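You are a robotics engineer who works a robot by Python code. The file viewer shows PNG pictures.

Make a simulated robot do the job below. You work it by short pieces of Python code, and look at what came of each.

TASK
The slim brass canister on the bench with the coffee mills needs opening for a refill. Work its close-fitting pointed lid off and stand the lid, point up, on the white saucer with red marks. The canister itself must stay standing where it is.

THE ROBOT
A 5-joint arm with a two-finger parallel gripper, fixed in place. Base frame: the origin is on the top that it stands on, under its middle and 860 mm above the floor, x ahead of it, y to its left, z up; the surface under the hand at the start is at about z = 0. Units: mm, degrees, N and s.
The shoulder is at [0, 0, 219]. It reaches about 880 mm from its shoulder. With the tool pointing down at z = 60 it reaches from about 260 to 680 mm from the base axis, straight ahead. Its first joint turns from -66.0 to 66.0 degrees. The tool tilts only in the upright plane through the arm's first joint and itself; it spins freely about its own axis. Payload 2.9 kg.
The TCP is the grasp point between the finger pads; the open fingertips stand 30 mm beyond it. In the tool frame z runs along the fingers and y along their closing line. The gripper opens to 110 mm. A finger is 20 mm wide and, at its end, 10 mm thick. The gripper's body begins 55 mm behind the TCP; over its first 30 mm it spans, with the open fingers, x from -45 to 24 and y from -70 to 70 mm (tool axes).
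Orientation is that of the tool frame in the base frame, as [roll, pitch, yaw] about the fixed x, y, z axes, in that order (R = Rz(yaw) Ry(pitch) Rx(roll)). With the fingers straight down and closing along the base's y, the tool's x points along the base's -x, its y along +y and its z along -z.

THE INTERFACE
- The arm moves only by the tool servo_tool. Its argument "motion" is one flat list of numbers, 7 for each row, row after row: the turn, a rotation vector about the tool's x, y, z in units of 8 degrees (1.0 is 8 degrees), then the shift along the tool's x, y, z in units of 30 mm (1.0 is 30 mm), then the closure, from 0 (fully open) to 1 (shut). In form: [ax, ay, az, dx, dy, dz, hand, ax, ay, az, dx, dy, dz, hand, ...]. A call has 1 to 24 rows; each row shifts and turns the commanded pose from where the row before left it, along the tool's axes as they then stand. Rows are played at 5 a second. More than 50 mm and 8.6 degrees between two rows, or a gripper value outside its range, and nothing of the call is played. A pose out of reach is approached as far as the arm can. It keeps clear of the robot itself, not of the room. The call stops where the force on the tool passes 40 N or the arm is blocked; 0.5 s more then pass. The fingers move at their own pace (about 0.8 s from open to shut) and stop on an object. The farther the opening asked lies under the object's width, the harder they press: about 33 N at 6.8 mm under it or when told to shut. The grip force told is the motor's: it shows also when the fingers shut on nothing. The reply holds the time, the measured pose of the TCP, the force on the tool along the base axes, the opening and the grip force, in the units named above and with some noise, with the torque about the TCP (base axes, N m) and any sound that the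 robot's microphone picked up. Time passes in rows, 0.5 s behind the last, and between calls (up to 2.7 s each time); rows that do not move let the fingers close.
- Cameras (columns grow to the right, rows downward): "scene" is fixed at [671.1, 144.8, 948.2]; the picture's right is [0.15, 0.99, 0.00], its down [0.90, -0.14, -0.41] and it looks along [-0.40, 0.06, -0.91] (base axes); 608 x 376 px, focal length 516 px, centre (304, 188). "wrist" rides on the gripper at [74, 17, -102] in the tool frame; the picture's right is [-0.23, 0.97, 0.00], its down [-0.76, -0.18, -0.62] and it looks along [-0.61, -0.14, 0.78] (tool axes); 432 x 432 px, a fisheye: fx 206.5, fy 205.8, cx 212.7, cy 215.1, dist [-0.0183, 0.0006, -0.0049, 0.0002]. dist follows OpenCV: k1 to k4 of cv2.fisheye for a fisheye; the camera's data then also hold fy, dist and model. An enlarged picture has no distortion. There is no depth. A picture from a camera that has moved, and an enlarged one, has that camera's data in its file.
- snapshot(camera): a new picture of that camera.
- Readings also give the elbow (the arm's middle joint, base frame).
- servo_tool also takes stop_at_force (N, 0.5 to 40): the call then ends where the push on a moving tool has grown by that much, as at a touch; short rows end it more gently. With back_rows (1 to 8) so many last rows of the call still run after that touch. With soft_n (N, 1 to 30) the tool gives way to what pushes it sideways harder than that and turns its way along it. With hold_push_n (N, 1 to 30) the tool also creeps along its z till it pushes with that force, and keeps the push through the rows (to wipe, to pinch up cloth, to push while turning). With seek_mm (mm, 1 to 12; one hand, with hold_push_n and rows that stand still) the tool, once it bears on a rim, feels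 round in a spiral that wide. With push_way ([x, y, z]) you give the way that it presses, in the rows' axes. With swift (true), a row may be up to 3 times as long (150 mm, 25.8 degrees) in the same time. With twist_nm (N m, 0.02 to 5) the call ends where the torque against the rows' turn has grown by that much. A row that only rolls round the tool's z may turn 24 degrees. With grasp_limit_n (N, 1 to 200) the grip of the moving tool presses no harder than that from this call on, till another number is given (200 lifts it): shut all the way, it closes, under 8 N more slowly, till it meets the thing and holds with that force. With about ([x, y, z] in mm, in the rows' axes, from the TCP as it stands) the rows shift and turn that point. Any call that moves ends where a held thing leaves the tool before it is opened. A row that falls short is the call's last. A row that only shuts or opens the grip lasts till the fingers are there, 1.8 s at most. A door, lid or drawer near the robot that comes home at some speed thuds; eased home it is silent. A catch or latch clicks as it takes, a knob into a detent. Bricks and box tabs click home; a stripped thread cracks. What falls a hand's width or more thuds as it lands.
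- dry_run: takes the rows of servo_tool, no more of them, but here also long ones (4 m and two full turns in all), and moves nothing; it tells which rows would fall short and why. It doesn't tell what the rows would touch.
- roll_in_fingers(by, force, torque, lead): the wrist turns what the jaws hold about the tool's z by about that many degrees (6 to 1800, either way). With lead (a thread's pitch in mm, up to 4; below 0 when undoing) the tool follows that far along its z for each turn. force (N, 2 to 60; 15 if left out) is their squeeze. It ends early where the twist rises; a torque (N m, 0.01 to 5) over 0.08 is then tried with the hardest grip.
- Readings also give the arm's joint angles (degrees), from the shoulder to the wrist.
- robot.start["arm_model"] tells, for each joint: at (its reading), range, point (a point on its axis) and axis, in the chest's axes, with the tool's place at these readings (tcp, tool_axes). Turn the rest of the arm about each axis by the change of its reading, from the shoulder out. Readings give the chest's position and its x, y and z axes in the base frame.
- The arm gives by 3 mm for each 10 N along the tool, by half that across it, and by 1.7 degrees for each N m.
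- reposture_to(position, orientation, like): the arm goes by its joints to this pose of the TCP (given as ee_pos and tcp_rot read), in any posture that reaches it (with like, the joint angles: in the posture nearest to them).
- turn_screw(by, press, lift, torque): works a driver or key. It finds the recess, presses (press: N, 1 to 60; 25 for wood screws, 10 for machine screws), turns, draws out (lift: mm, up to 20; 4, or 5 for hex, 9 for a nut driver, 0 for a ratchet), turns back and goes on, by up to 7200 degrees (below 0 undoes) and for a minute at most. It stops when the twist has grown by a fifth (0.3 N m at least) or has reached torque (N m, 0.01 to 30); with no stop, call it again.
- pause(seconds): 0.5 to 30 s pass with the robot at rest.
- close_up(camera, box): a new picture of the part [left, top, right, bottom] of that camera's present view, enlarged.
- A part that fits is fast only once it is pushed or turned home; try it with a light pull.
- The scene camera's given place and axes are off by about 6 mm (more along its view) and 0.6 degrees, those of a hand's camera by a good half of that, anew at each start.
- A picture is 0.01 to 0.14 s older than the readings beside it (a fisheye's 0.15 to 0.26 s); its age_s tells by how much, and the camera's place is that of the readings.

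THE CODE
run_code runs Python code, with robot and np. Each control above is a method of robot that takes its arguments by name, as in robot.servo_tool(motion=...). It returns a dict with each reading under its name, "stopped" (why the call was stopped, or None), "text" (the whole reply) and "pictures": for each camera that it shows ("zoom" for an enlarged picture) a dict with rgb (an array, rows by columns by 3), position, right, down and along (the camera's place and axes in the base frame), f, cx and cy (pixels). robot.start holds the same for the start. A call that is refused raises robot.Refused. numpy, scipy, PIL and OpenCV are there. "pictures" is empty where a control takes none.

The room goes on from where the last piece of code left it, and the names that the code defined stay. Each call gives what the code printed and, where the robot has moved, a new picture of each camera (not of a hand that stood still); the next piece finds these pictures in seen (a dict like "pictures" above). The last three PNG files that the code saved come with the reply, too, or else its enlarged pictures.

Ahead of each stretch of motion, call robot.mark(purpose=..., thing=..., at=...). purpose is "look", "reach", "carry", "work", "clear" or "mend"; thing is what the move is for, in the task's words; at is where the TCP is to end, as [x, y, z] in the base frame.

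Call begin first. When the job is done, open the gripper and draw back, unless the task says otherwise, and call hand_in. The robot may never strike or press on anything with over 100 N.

Request:
begin()

```text
The code runs in /workdir/runs/start0.
time: 0.0
ee_pos: [323.1, 208.1, 369.6]
tcp_rot: [180.0, 0.0, 179.9]
wrist_force: [-0.2, -0.3, 0.3]
torque: [0.02, 0.0, 0.01]
width: 109.9
gripper_force: 0.2
joint angles: [-32.7, 2.4, 0.0, 90.4, 0.0, 87.2, 32.7]
elbow: [36.0, 22.8, 557.3]
chest position: [-0.5, 1.3, 220.5]
chest axes: [[1.0, 0.0002, 0.0], [-0.0002, 1.0, 0.0], [0.0, 0.0, 1.0]]
at 0 s; pictures: scene, wrist
```

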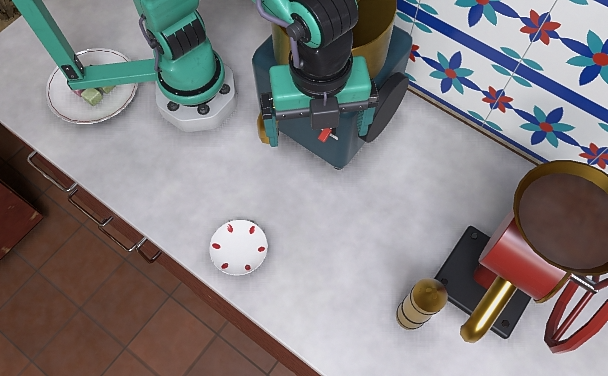

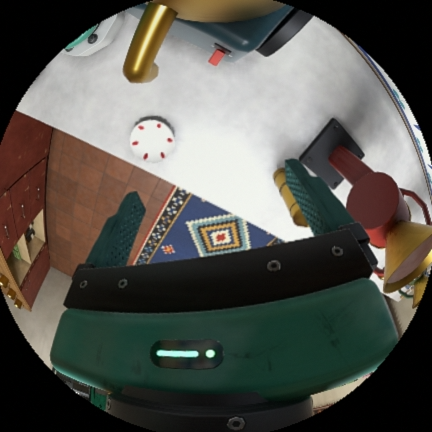

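```python
from PIL import Image
s=robot.start
for k,v in s.items():
    if k not in('pictures',): print(k, v)
for c,p in s['pictures'].items():
    print(c,{k:v for k,v in p.items() if k!='rgb'})
def save(p,name,scale=1):
    im=Image.fromarray(np.asarray(p['rgb']).astype(np.uint8))
    if scale!=1: im=im.resize((int(im.width*scale),int(im.height*scale)),Image.LANCZOS)
    im.save(name)
z1=robot.close_up(camera='scene',box=[375,260,475,345])['pictures']['zoom']
z2=robot.close_up(camera='scene',box=[190,205,290,290])['pictures']['zoom']
print({k:v for k,v in z1.items() if k!='rgb'},z1['rgb'].shape)
save(s['pictures']['scene'],'a.png',2.5);save(z1,'b.png');save(z2,'c.png')
```

```text
stopped None
text time: 0.0
ee_pos: [323.1, 208.1, 369.6]
tcp_rot: [180.0, 0.0, 179.9]
wrist_force: [-0.2, -0.3, 0.3]
torque: [0.02, 0.0, 0.01]
width: 109.9
gripper_force: 0.2
joint angles: [-32.7, 2.4, 0.0, 90.4, 0.0, 87.2, 32.7]
elbow: [36.0, 22.8, 557.3]
chest position: [-0.5, 1.3, 220.5]
chest axes: [[1.0, 0.0002, 0.0], [-0.0002, 1.0, 0.0], [0.0, 0.0, 1.0]]
time 0.0
ee_pos [323.1, 208.1, 369.6]
tcp_rot [180.0, 0.0, 179.9]
wrist_force [-0.2, -0.3, 0.3]
torque [0.02, 0.0, 0.01]
width 109.9
gripper_force 0.2
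joint angles [-32.7, 2.4, 0.0, 90.4, 0.0, 87.2, 32.7]
elbow [36.0, 22.8, 557.3]
chest position [-0.5, 1.3, 220.5]
chest axes [[1.0, 0.0002, 0.0], [-0.0002, 1.0, 0.0], [0.0, 0.0, 1.0]]
arm_model {'at': [-32.71, 2.38, 0.0, 90.43, 0.0, 87.19, 32.7], 'range': [[-64.0, 64.0], [-84.0, 118.0], [0.0, 0.0], [2.0, 147.0], [0.0, 0.0], [-107.0, 124.0], [-172.0, 172.0]], 'point': [[0.0, 0.0, -119.0], [0.0, 0.0, 0.0], [3.6, 2.3, 101.9], [36.3, 23.3, 338.5], [128.9, 82.8, 362.2], [323.2, 207.6, 350.9], [323.2, 207.6, 284.9]], 'axis': [[0.0, 0.0, -1.0], [-0.5404, 0.8414, 0.0], [0.0, 0.0, 0.0], [-0.5404, 0.8414, 0.0], [0.0, 0.0, 0.0], [-0.5404, 0.8414, 0.0], [0.0001, 0.0, -1.0]], 'slides': [False, False, False, False, False, False, False], 'tcp': [323.3, 207.6, 149.9], 'tool_axes': [[-1.0, -0.0003, -0.0001], [-0.0003, 1.0, 0.0], [0.0001, 0.0, -1.0]]}
scene {'position': array([671.1, 144.8, 948.2]), 'right': array([0.1517, 0.9884, 0.    ]), 'down': array([ 0.9017, -0.1384, -0.4096]), 'along': array([-0.4049,  0.0621, -0.9123]), 'f': 516.5, 'cx': 304.0, 'cy': 188.0, 'age_s': 0.046}
wrist {'position': array([250.7, 226.1, 471.4]), 'right': array([2.261e-01, 9.741e-01, 7.000e-04]), 'down': array([ 0.7616, -0.1772,  0.6234]), 'along': array([ 0.6073, -0.1405, -0.7819]), 'f': 206.5, 'cx': 212.7, 'cy': 215.1, 'fy': 205.8, 'dist': array([-0.0183,  0.0006, -0.0049,  0.0002]), 'model': 'fisheye', 'age_s': 0.22}
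{'position': array([671.1, 144.8, 948.2]), 'right': array([0.1517, 0.9884, 0.    ]), 'down': array([ 0.9017, -0.1384, -0.4096]), 'along': array([-0.4049,  0.0621, -0.9123]), 'f': 2284.9, 'cx': -231.2, 'cy': -318.5, 'age_s': 0.046} (376, 608, 3)
at 0 s; pictures: a.png, b.png, c.png
```

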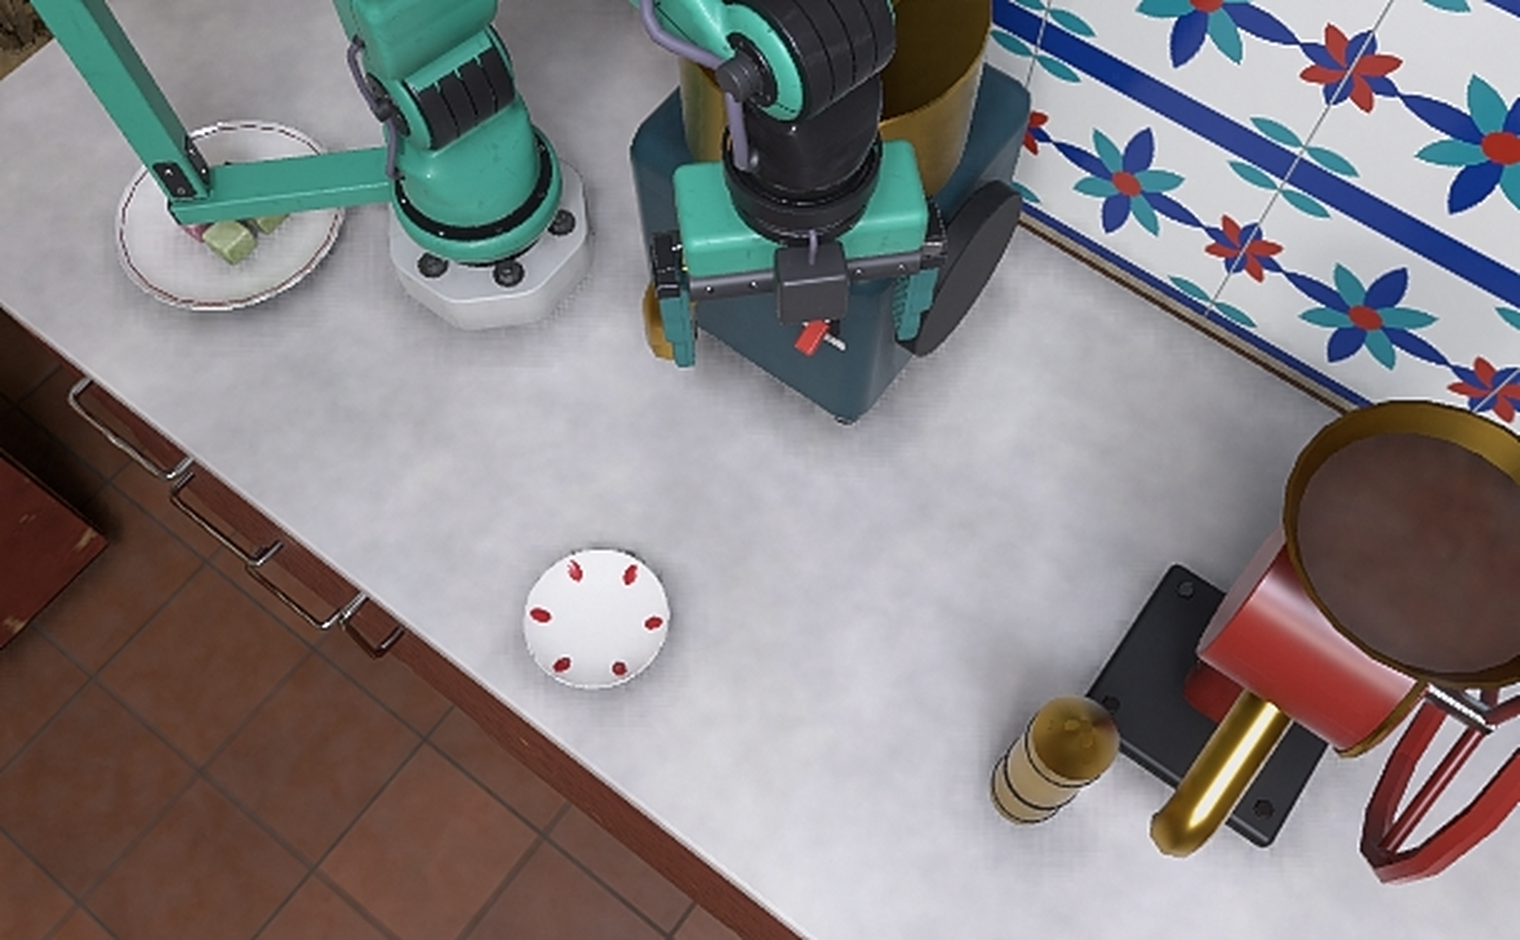

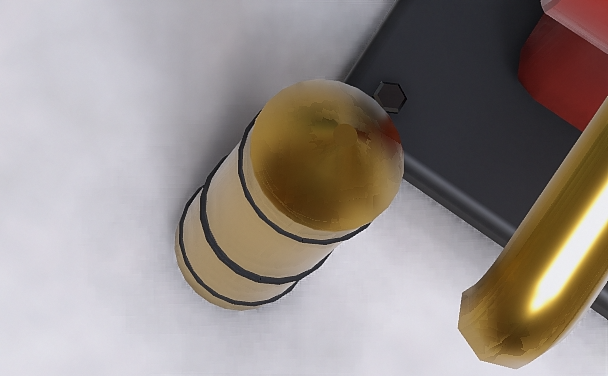

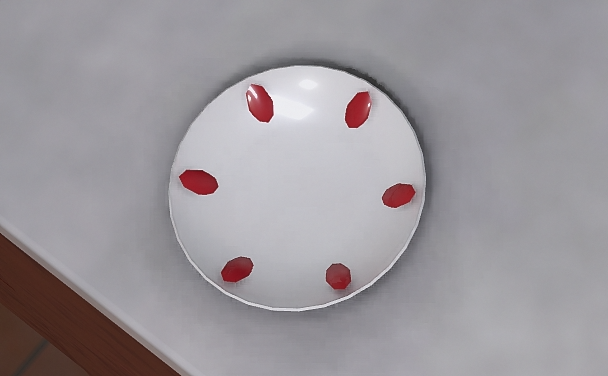

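```python
w1=robot.close_up(camera='wrist',box=[255,150,335,240])['pictures']['zoom']
w2=robot.close_up(camera='wrist',box=[115,100,195,180])['pictures']['zoom']
print({k:v for k,v in w1.items() if k!='rgb'},w1['rgb'].shape)
save(s['pictures']['wrist'],'a.png',2.5);save(w1,'b.png',2);save(w2,'c.png',2)
def ray(p,u,v):
    if p.get('model')=='fisheye':
        import cv2
        K=np.array([[p['f'],0,p['cx']],[0,p['fy'],p['cy']],[0,0,1]])
        x,y=cv2.fisheye.undistortPoints(np.array([[[u,v]]],float),K,np.array(p['dist']))[0,0]
    else:
        x,y=(u-p['cx'])/p['f'],(v-p['cy'])/p.get('fy',p['f'])
    d=np.array(p['right'])*x+np.array(p['down'])*y+np.array(p['along'])
    return np.array(p['position']),d/np.linalg.norm(d)
def atz(p,u,v,z):
    o,d=ray(p,u,v); return o+d*(z-o[2])/d[2]
def proj(p,P):
    P=np.atleast_2d(P)-np.array(p['position'])
    c=np.stack([P@p['right'],P@p['down'],P@p['along']],1)
    if p.get('model')=='fisheye':
        r=np.hypot(c[:,0],c[:,1]); th=np.arctan2(r,c[:,2]); k=p['dist']
        td=th*(1+k[0]*th**2+k[1]*th**4+k[2]*th**6+k[3]*th**8)
        return np.stack([p['cx']+p['f']*td*c[:,0]/r,p['cy']+p['fy']*td*c[:,1]/r],1)
    return np.stack([p['cx']+p['f']*c[:,0]/c[:,2],p['cy']+p.get('fy',p['f'])*c[:,1]/c[:,2]],1)
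print(atz(z2,297,188,10),atz(z2,169,188,10),atz(z2,425,188,10))
print(atz(z1,236,250,0))
for z in (100,130,160,190): print(z,atz(z1,327,155,z),atz(z1,343,128,z))
```

```text
{'position': array([250.7, 226.1, 471.4]), 'right': array([2.261e-01, 9.741e-01, 7.000e-04]), 'down': array([ 0.7616, -0.1772,  0.6234]), 'along': array([ 0.6073, -0.1405, -0.7819]), 'f': 832.9, 'cx': -166.4, 'cy': 315.6, 'age_s': 0.22} (432, 432, 3)
[357.91172483  67.22605896  10.        ] [349.60199628  13.08409654  10.        ] [366.22145338 121.36802137  10.        ]
[531.30066066 359.61134369   0.        ]
100 [517.1585298  378.61649549 100.        ] [508.20823217 387.07073628 100.        ]
130 [522.60328823 370.34663594 130.        ] [513.96955383 378.50185855 130.        ]
160 [528.04804667 362.0767764  160.        ] [519.73087549 369.93298082 160.        ]
190 [533.49280511 353.80691686 190.        ] [525.49219716 361.36410309 190.        ]
at 0 s; pictures: a.png, b.png, c.png
```

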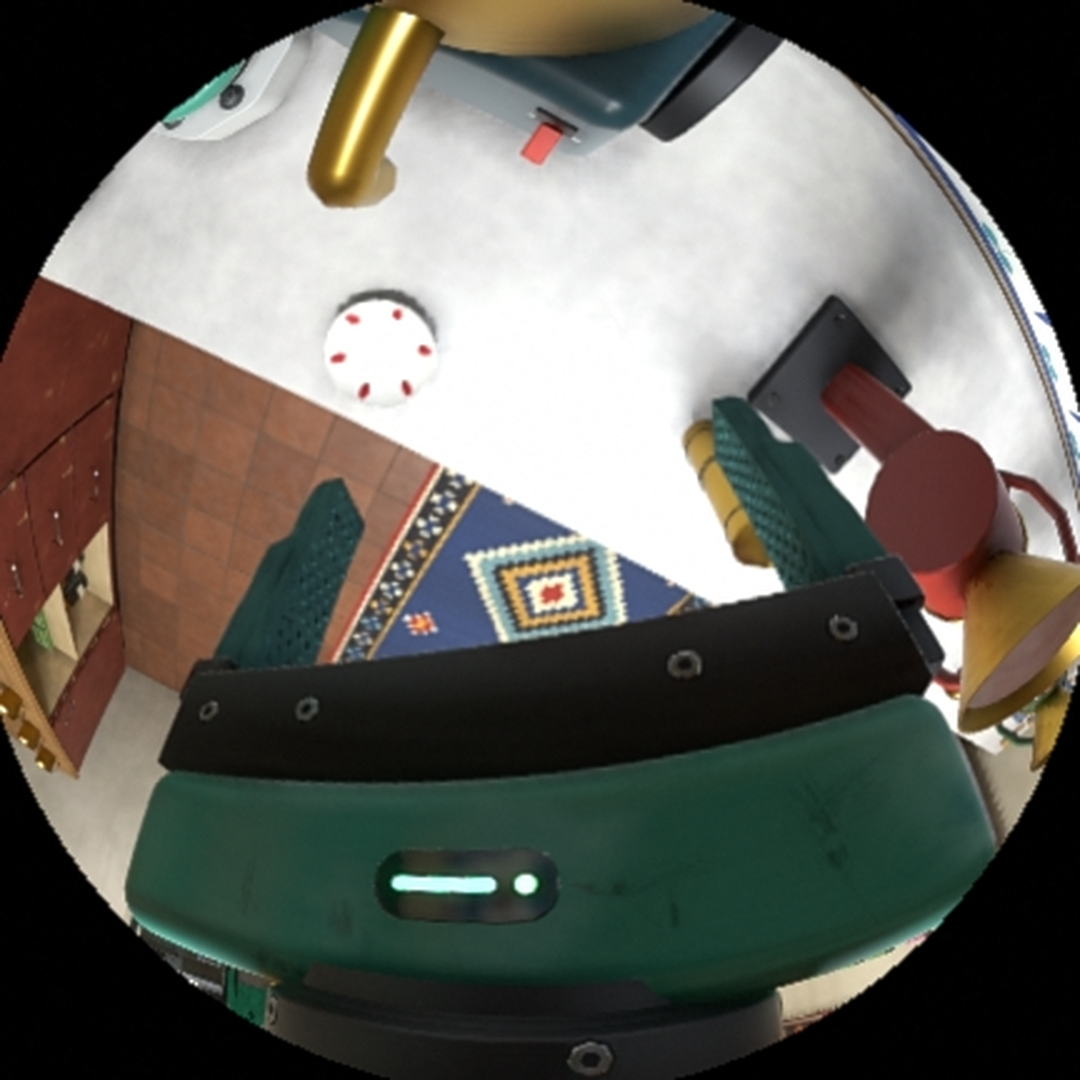

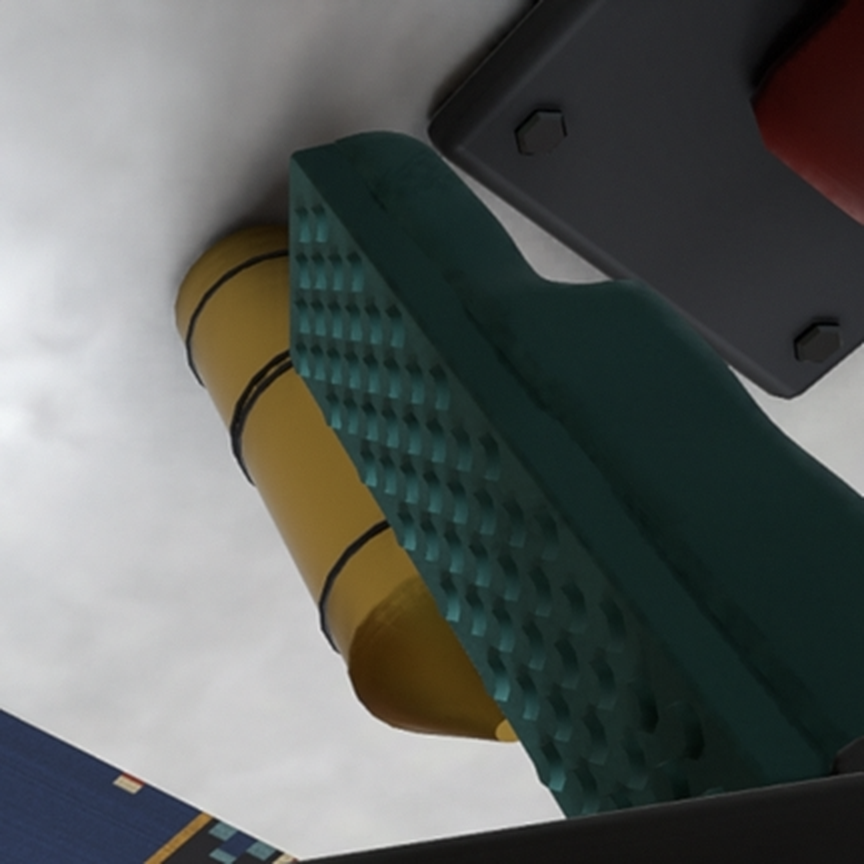

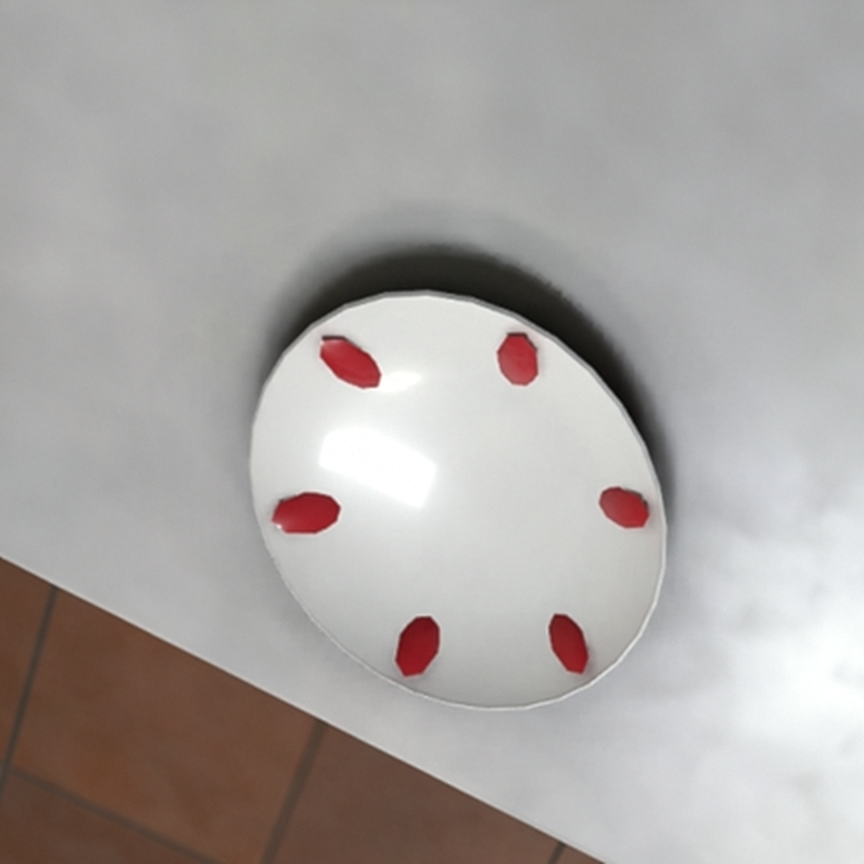

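```python
def tri(rs):
    A=np.zeros((3,3));b=np.zeros(3)
    for o,d in rs:
        M=np.eye(3)-np.outer(d,d);A+=M;b+=M@o
    P=np.linalg.solve(A,b)
    return P.round(1),[round(float(np.linalg.norm(np.cross(P-o,d))),1) for o,d in rs]
sm=[(260,103),(358,109),(398,195),(338,276),(237,269),(199,182)]
wm=[(351,362),(518,359),(625,507),(568,643),(418,645),(307,512)]
for a,b in zip(sm,wm): print(tri([ray(z2,*a),ray(w2,b[0]/2,b[1]/2)]))
print('bolt',tri([ray(z1,390,97),ray(w1,541/2,132/2)]))
print('tip',tri([ray(z1,345,132),ray(w1,510/2,733/2)]))
z3=robot.close_up(camera='scene',box=[385,272,460,335])['pictures']['zoom']
z4=robot.close_up(camera='scene',box=[400,140,608,376])['pictures']['zoom']
w3=robot.close_up(camera='wrist',box=[290,110,432,310])['pictures']['zoom']
save(z3,'a.png',2.5);save(z4,'b.png',2);save(w3,'c.png',2)
```

```text
(array([318.3,  51.3,  22.3]), [5.9, 5.9])
(array([327.2,  92.2,  20.4]), [5.9, 5.9])
(array([367.9, 104.7,  18.6]), [5.6, 5.6])
(array([399.3,  76. ,  19.8]), [5.6, 5.6])
(array([390. ,  35. ,  21.3]), [5.5, 5.5])
(array([349.6,  22.6,  22.1]), [5.7, 5.7])
bolt (array([483.8, 428.8,  17.9]), [4.0, 4.0])
tip (array([529.9, 354.2, 201.9]), [4.0, 4.0])
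at 0 s; pictures: a.png, b.png, c.png
```

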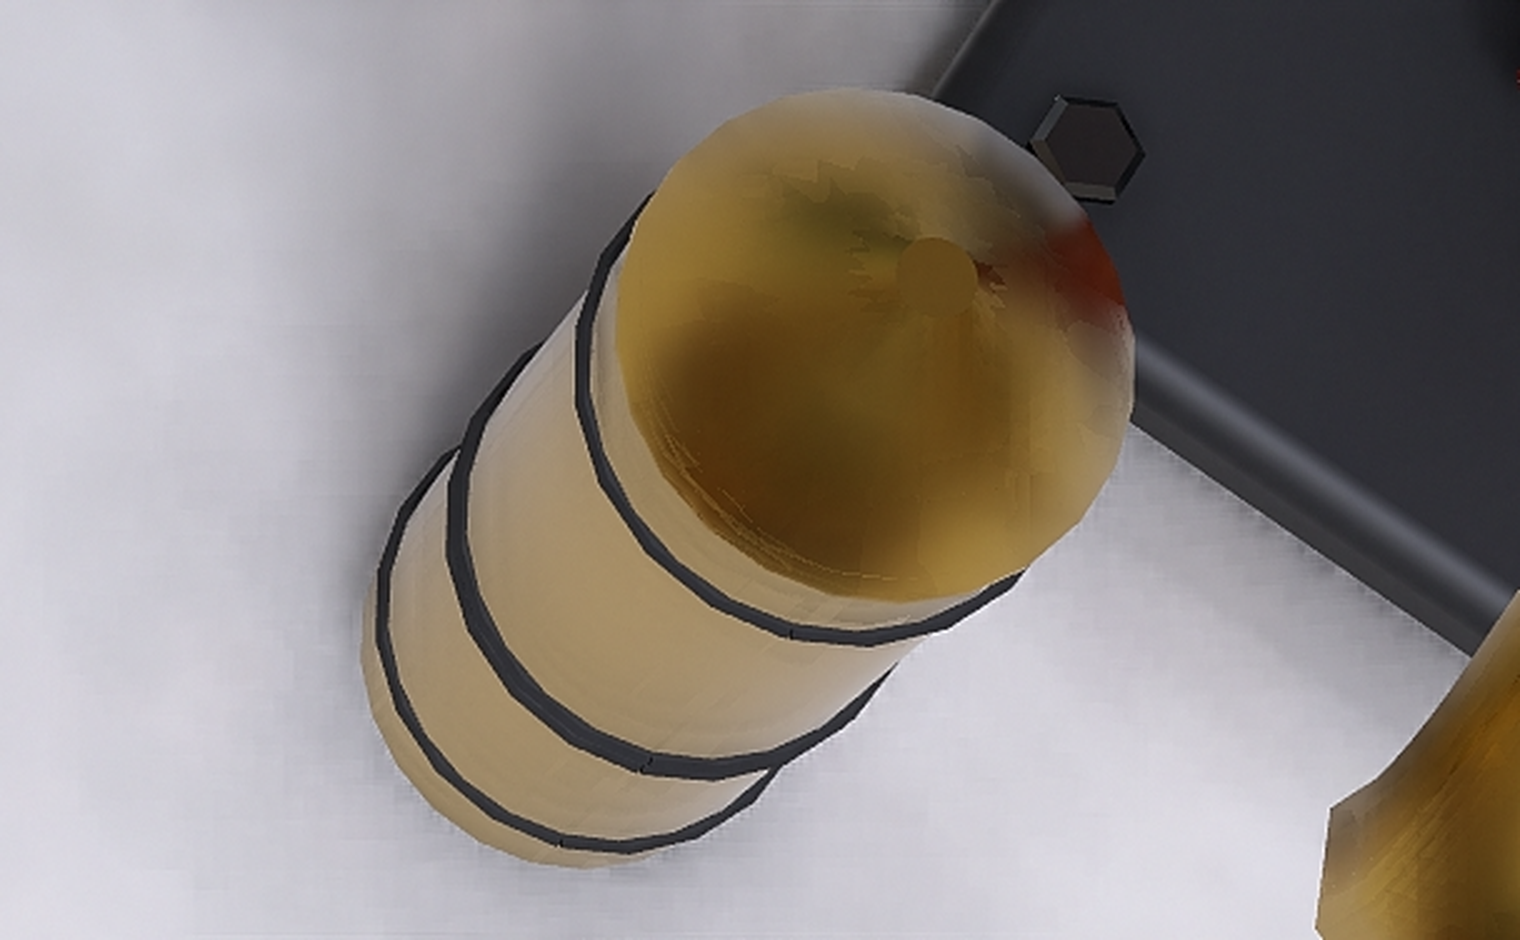

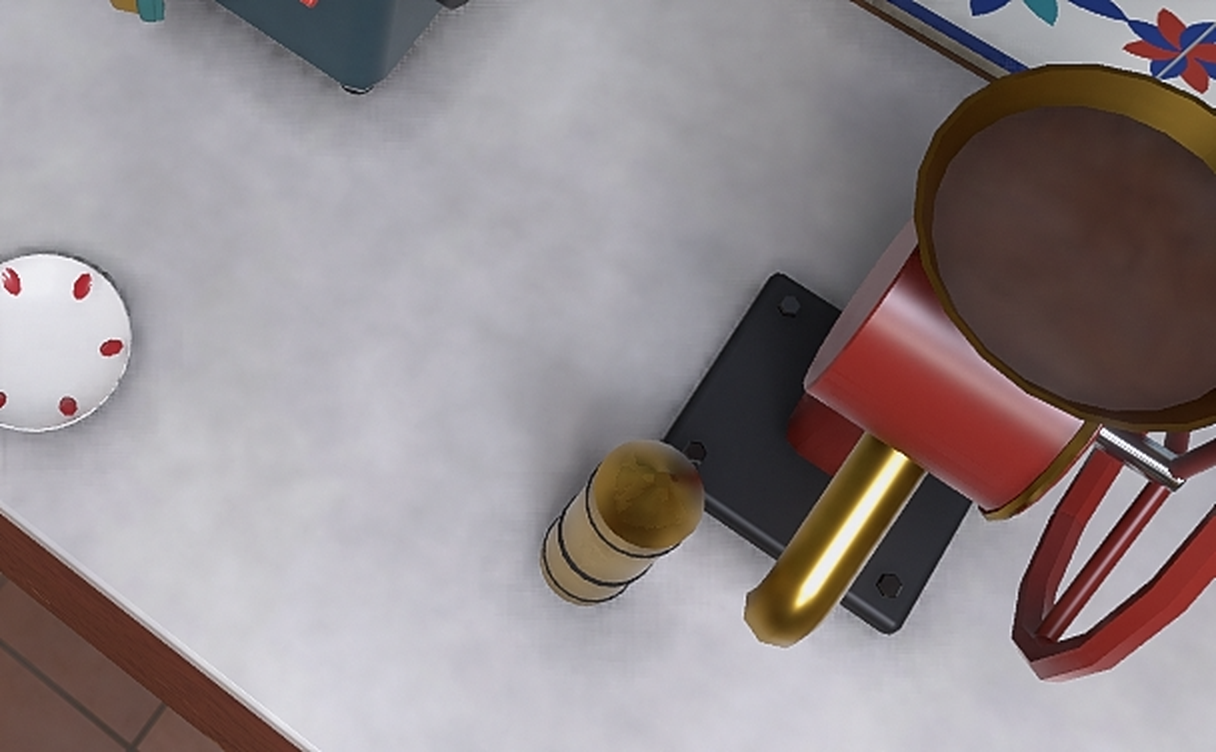

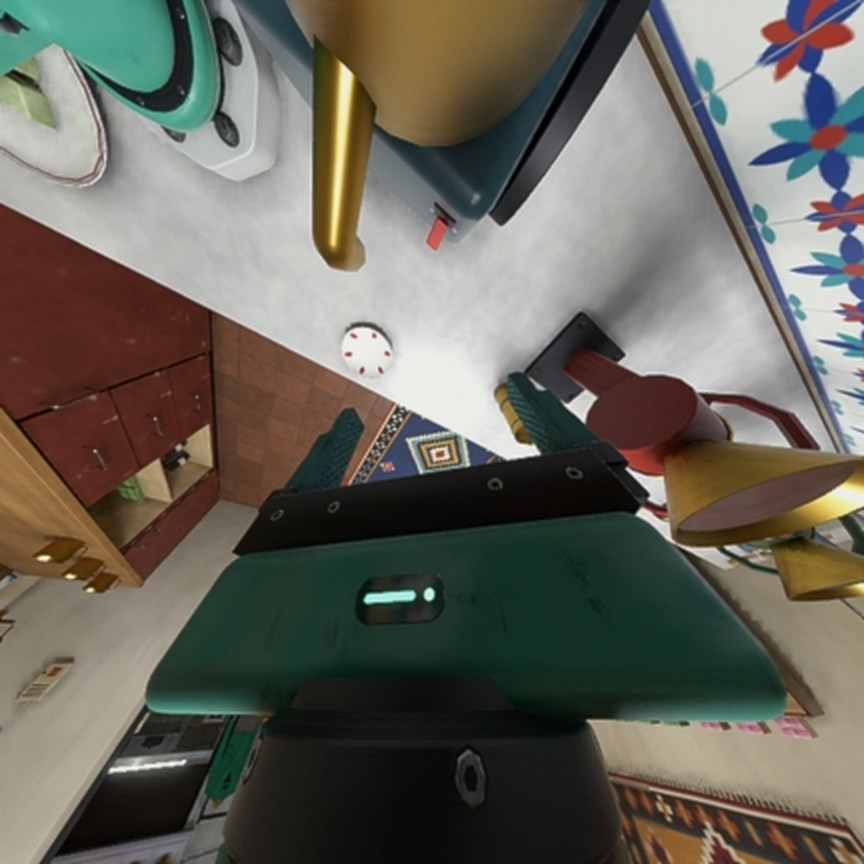

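```python
from scipy.optimize import least_squares
def circ(p,pts,z,sc=1):
    P=np.array([atz(p,u/sc,v/sc,z)[:2] for u,v in pts])
    r=least_squares(lambda q:np.hypot(*(P-q[:2]).T)-q[2],[*P.mean(0),25])
    return r.x.round(1),np.abs(r.fun).max().round(2)
base=[(362,630),(370,705),(400,775),(450,825),(510,857),(580,868),(640,860)]
lid=[(617,300),(630,400),(660,480),(720,545),(800,585),(900,602),(1000,582),(1080,522),(1130,425),(1135,340),(1095,230),(1020,145),(920,97),(840,88),(740,117),(665,180)]
ring3=[(650,195),(598,262),(577,330),(577,410),(600,490),(650,560),(720,610),(790,638),(870,645),(950,627),(1018,585)]
ring1=[(455,448),(400,505),(378,570),(376,640),(392,700),(430,770),(490,820),(560,847),(630,853),(700,837),(755,802)]
print('base',circ(z3,base,0,2.5))
for z in(10,20,30): print('r1',z,circ(z3,ring1,z,2.5))
for z in(120,130,140,150): print('r3',z,circ(z3,ring3,z,2.5))
for z in(140,150,160,170,180): print('lid',z,circ(z3,lid,z,2.5))
for z in(180,190,200,210): print('tip',z,atz(z3,937/2.5,276/2.5,z),atz(w1,510/2,733/2,z))
wb=[(176,310),(183,280),(205,250),(240,230),(280,225)]
wr1=[(200,385),(186,345),(192,312),(215,283),(250,261),(288,251)]
wr3=[(335,650),(320,612),(326,578),(350,545),(385,522)]
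print(circ(w1,wb,0,2),circ(w1,wr1,20,2),circ(w1,wr3,140,2))
# mill
W=s['pictures']['wrist'];S=s['pictures']['scene']
hop=[(915,200),(935,130),(1000,80),(1090,63),(1180,80),(1000,385),(1100,425),(1180,430),(935,300)]
for z in(350,400,450): print('hop',z,circ(z4,hop,z,2))
whop=[(680,530),(720,540),(790,525),(850,495),(820,462),(760,472),(700,500)]
for z in(350,400,420): print('whop',z,circ(w3,whop,z,2))
print('drum face',tri([ray(z4,862,305) if 0 else ray(z4,865/2,305/2),ray(w3,642/2,411/2)]))
for z in(150,200,250): print('spout',atz(z4,775/2,615/2,z),atz(z4,895/2,450/2,z))
```

```text
base (array([531.2, 358.9,  24.2]), np.float64(0.19))
r1 10 (array([529.2, 361.6,  26.6]), np.float64(0.32))
r1 20 (array([530.7, 359.3,  26.3]), np.float64(0.31))
r1 30 (array([532.2, 357. ,  26. ]), np.float64(0.31))
r3 120 (array([524.8, 366.9,  27.4]), np.float64(0.29))
r3 130 (array([526.6, 364.3,  27. ]), np.float64(0.29))
r3 140 (array([528.3, 361.6,  26.7]), np.float64(0.28))
r3 150 (array([530.1, 358.9,  26.4]), np.float64(0.28))
lid 140 (array([524.4, 367.6,  27.2]), np.float64(0.6))
lid 150 (array([526.2, 364.9,  26.9]), np.float64(0.6))
lid 160 (array([528. , 362.1,  26.6]), np.float64(0.59))
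lid 170 (array([529.8, 359.3,  26.2]), np.float64(0.58))
lid 180 (array([531.6, 356.6,  25.9]), np.float64(0.57))
tip 180 [525.9784237  364.44060445 180.        ] [551.81571657 359.95732217 180.        ]
tip 190 [527.8675356  361.58144532 190.        ] [541.48230145 355.36372841 190.        ]
tip 200 [529.7566475  358.72228619 200.        ] [531.14888634 350.77013465 200.        ]
tip 210 [531.6457594  355.86312706 210.        ] [520.81547122 346.17654089 210.        ]
(array([527.8, 349.8,  23.7]), np.float64(0.11)) (array([529.5, 350.1,  26.1]), np.float64(0.36)) (array([538.3, 354.4,  26.4]), np.float64(0.35))
hop 350 (array([493.2, 514.1,  78. ]), np.float64(3.06))
hop 400 (array([508. , 483.2,  71.5]), np.float64(2.8))
hop 450 (array([522.9, 452.4,  65. ]), np.float64(2.55))
whop 350 (array([532.7, 533.9,  79.6]), np.float64(8.57))
whop 400 (array([416.5, 407.2,  46.8]), np.float64(5.04))
whop 420 (array([370.1, 356.4,  33.7]), np.float64(3.63))
drum face (array([467.3, 469.4, 232.2]), [8.0, 8.0])
spout [590.95318198 409.06179927 150.        ] [523.40230855 489.62325505 150.        ]
spout [595.97365416 392.5081912  200.        ] [532.65423109 468.02320149 200.        ]
spout [600.99412635 375.95458313 250.        ] [541.90615363 446.42314793 250.        ]
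at 0 s; pictures: none, as the robot has not moved
```

```python
from scipy.spatial.transform import Rotation as Ro, Slerp
w4=robot.close_up(camera='wrist',box=[280,195,312,230])['pictures']['zoom']
print(w4['f']);save(w4,'a.png',2.5)
def Rof(r): return Ro.from_euler('xyz',r,degrees=True)
def down(yaw): return Rof([180,0,yaw])
def rows_from(p0,R0,poses):
    out=[];p=np.array(p0,float);R=R0
    for q,Q,h in poses:
        rv=(R.inv()*Q).as_rotvec(degrees=True)/8
        d=R.inv().apply(np.array(q)-p)/30
        out+= [*map(float,rv),*map(float,d),float(h)]
        p=np.array(q,float);R=Q
    return out
def ease(n): 
    t=np.arange(1,n+1)/n; return 0.5*t+0.5*(3*t**2-2*t**3)
def line(p0,R0,p1,R1,n,h0,h1):
    sl=Slerp([0,1],Ro.concatenate([R0,R1]))
    return [(np.array(p0)+(np.array(p1)-np.array(p0))*t,sl(min(t,1)),h0+(h1-h0)*min(t,1)) for t in ease(n)]
p0=np.array(s['ee_pos']);R0=Rof(s['tcp_rot'])
m=rows_from(p0,R0,line(p0,R0,[505,300,255],down(265),14,0,0.15))
print(np.array(m).reshape(-1,7).round(2))
print(robot.dry_run(motion=m)['text'])
m2=rows_from(p0,R0,[([505,300,255],down(265),0),([529,353,240],down(265),0),([529,353,188],down(265),0),([529,353,255],down(265),0)])
print(robot.dry_run(motion=m2)['text'])
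print(atz(S,0,123,0),atz(S,322,376,0))
```

```text
1611.5
[[-0.    0.   -0.46 -0.26  0.13  0.16  0.01]
 [ 0.    0.   -0.6  -0.35  0.15  0.21  0.01]
 [ 0.    0.   -0.71 -0.43  0.14  0.26  0.02]
 [-0.    0.   -0.81 -0.5   0.11  0.29  0.04]
 [ 0.    0.   -0.88 -0.56  0.06  0.31  0.05]
 [-0.    0.   -0.92 -0.59 -0.01  0.33  0.06]
 [-0.    0.   -0.95 -0.6  -0.08  0.34  0.08]
 [ 0.    0.   -0.95 -0.58 -0.16  0.34  0.09]
 [ 0.    0.   -0.92 -0.54 -0.23  0.33  0.1 ]
 [-0.    0.   -0.88 -0.48 -0.28  0.31  0.11]
 [ 0.    0.   -0.81 -0.41 -0.31  0.29  0.13]
 [-0.    0.   -0.71 -0.33 -0.32  0.26  0.14]
 [ 0.    0.   -0.6  -0.25 -0.29  0.21  0.14]
 [-0.    0.   -0.46 -0.17 -0.24  0.16  0.15]]
every row is in reach
every row is in reach
[   1.70191485 -408.45578773    0.        ] [607.30989063 186.04603041   0.        ]
at 0 s; pictures: scene, wrist, a.png
```

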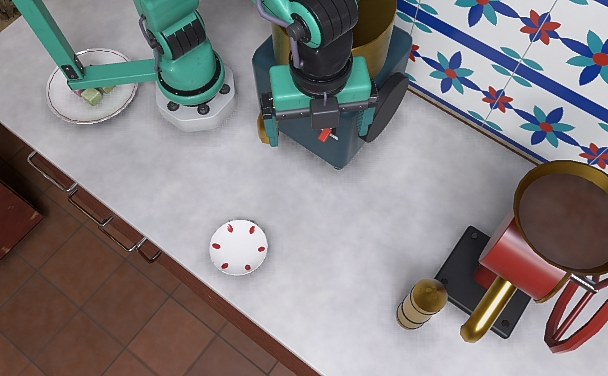

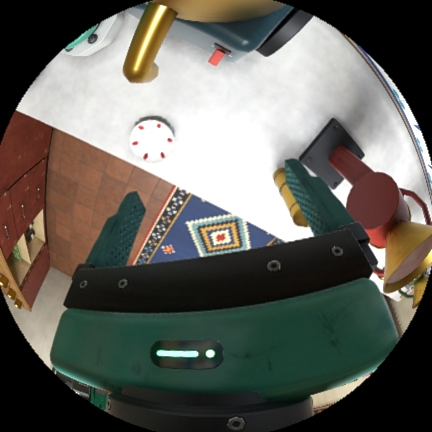

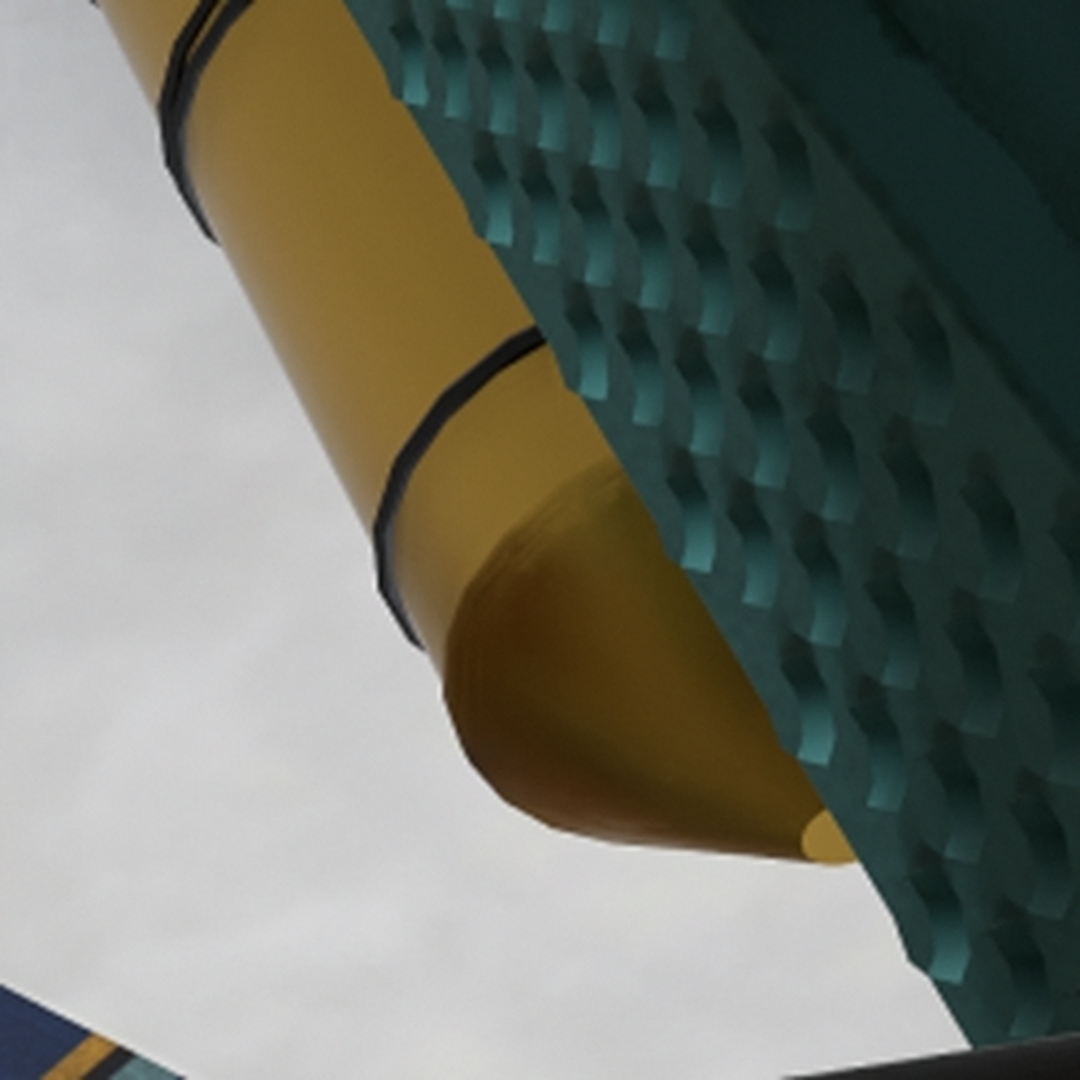

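```python
print('spout end',tri([ray(S,661/2.5,320/2.5),ray(W,338/2.5,180/2.5)]))
print('switch',tri([ray(S,810/2.5,340/2.5),ray(W,540/2.5,145/2.5)]))
print('foot',atz(S,846/2.5,420/2.5,0))
for z in(150,200,250,300): print('corner L',z,atz(S,633/2.5,150/2.5,z),'R',atz(S,1028/2.5,95/2.5,z),'spout root',atz(W,405/2.5,20/2.5,z))
for z in(250,300,350,400,450): print('hopL',z,atz(S,682/2.5,80/2.5,z),'hopR',atz(S,990/2.5,10/2.5,z),atz(S,900/2.5,120/2.5,z),atz(w3,450/2,145/2,z),atz(w3,315/2,50/2,z))
z5=robot.close_up(camera='scene',box=[130,0,430,185])['pictures']['zoom'];save(z5,'a.png',2)
def elbow(r,z):
    h=z+201-219.5;D=np.hypot(r,h);a=np.arctan2(h,r)+np.arccos(D/682.4);return 341.2*np.cos(a),219.5+341.2*np.sin(a)
print(elbow(636,188),elbow(636,240),elbow(587,255))
```

```text
spout end (array([216.5, 141.5, 203.2]), [7.2, 7.2])
switch (array([221.8, 243.7, 151.1]), [5.8, 5.8])
foot [216.57608856 285.78481041   0.        ]
corner L 150 [ 37.80926479 143.99780523 150.        ] R [ 31.92980293 454.11805808 150.        ] spout root [109.53916329 183.84271536 150.        ]
corner L 200 [ 77.47919308 144.04805546 200.        ] R [ 71.96802625 434.7420835  200.        ] spout root [131.49946769 190.4166551  200.        ]
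corner L 250 [117.14912137 144.0983057  250.        ] R [112.00624957 415.36610893 250.        ] spout root [153.4597721  196.99059484 250.        ]
corner L 300 [156.81904965 144.14855594 300.        ] R [152.04447289 395.99013436 300.        ] spout root [175.4200765  203.56453457 300.        ]
hopL 250 [ 63.36869807 183.92983332 250.        ] hopR [ 34.19287773 406.68557754 250.        ] [119.6483945  324.97852002 250.        ] [190.23073104 252.71863489 250.        ] [141.70384387 184.52526014 250.        ]
hopL 300 [106.88998867 181.12763958 300.        ] hopR [ 79.80352814 387.93123942 300.        ] [159.13934304 312.07544641 300.        ] [203.88684418 246.70719973 300.        ] [166.31905528 193.91431612 300.        ]
hopL 350 [150.41127927 178.32544585 350.        ] hopR [125.41417854 369.1769013  350.        ] [198.63029159 299.17237279 350.        ] [217.54295731 240.69576457 350.        ] [190.93426669 203.30337209 350.        ]
hopL 400 [193.93256987 175.52325211 400.        ] hopR [171.02482895 350.42256318 400.        ] [238.12124014 286.26929917 400.        ] [231.19907044 234.68432941 400.        ] [215.5494781  212.69242807 400.        ]
hopL 450 [237.45386047 172.72105838 450.        ] hopR [216.63547935 331.66822505 450.        ] [277.61218868 273.36622555 450.        ] [244.85518358 228.67289425 450.        ] [240.16468952 222.08148404 450.        ]
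(np.float64(294.80757067069715), np.float64(391.2729206692425)) (np.float64(299.9021766230245), np.float64(382.2148562878393)) (np.float64(245.8000298564797), np.float64(456.1427377346571))
at 0 s; pictures: a.png
```

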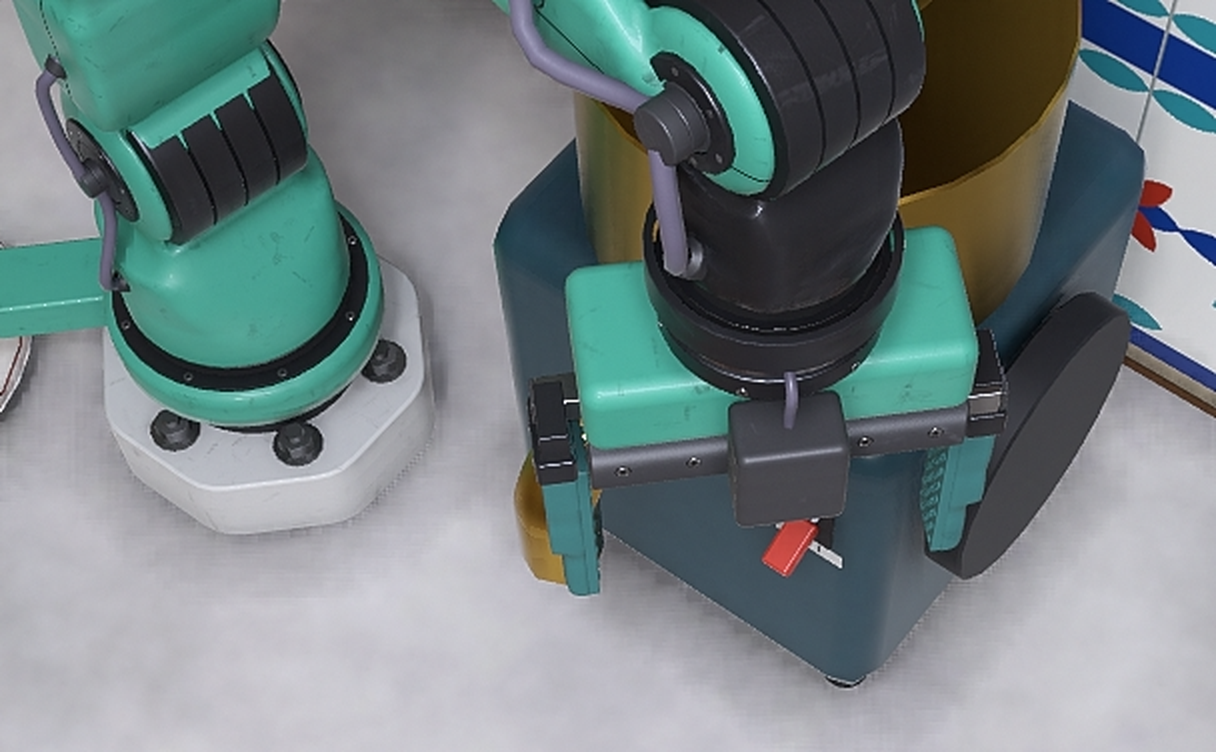

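```python
robot.mark(purpose='reach',thing='pointed lid of the brass canister',at=[510,305,250])
m=rows_from(p0,R0,line(p0,R0,[510,305,250],down(260),13,0,0.22))
r=robot.servo_tool(motion=m);print(r['text'])
W2=robot.snapshot(camera='wrist')['pictures']['wrist']
uv=proj(W2,[[529,353,0],[529,353,170],[529,353,200]]);print(uv)
u,v=uv[1]
a1=robot.close_up(camera='wrist',box=[int(u-42),int(v-42),int(u+42),int(v+42)])['pictures']['zoom']
u,v=(uv[0]+uv[2])/2
a2=robot.close_up(camera='wrist',box=[int(u-62),int(v-62),int(u+62),int(v+62)])['pictures']['zoom']
save(a1,'a.png',2.5);save(a2,'b.png',2.5)
```

```text
time: 3.4
ee_pos: [510.8, 305.1, 247.6]
tcp_rot: [180.0, 0.1, -99.8]
wrist_force: [0.3, -0.2, 0.5]
torque: [0.01, -0.01, 0.02]
width: 84.8
gripper_force: 0.0
joint angles: [-30.9, 42.9, 0.0, 51.8, 0.0, 85.3, -49.3]
elbow: [216.0, 129.8, 449.8]
joints allow a turn about the tool's z of: [220.0, -120.0]
chest position: [-0.5, 1.3, 220.5]
chest axes: [[1.0, 0.0, 0.0], [0.0, 1.0, 0.0], [0.0, 0.0, 1.0]]
[[213.52786667 148.25977257]
 [214.09145178 202.4831324 ]
 [214.26153341 220.42651757]]
at 3 s; pictures: scene, wrist, a.png, b.png
```

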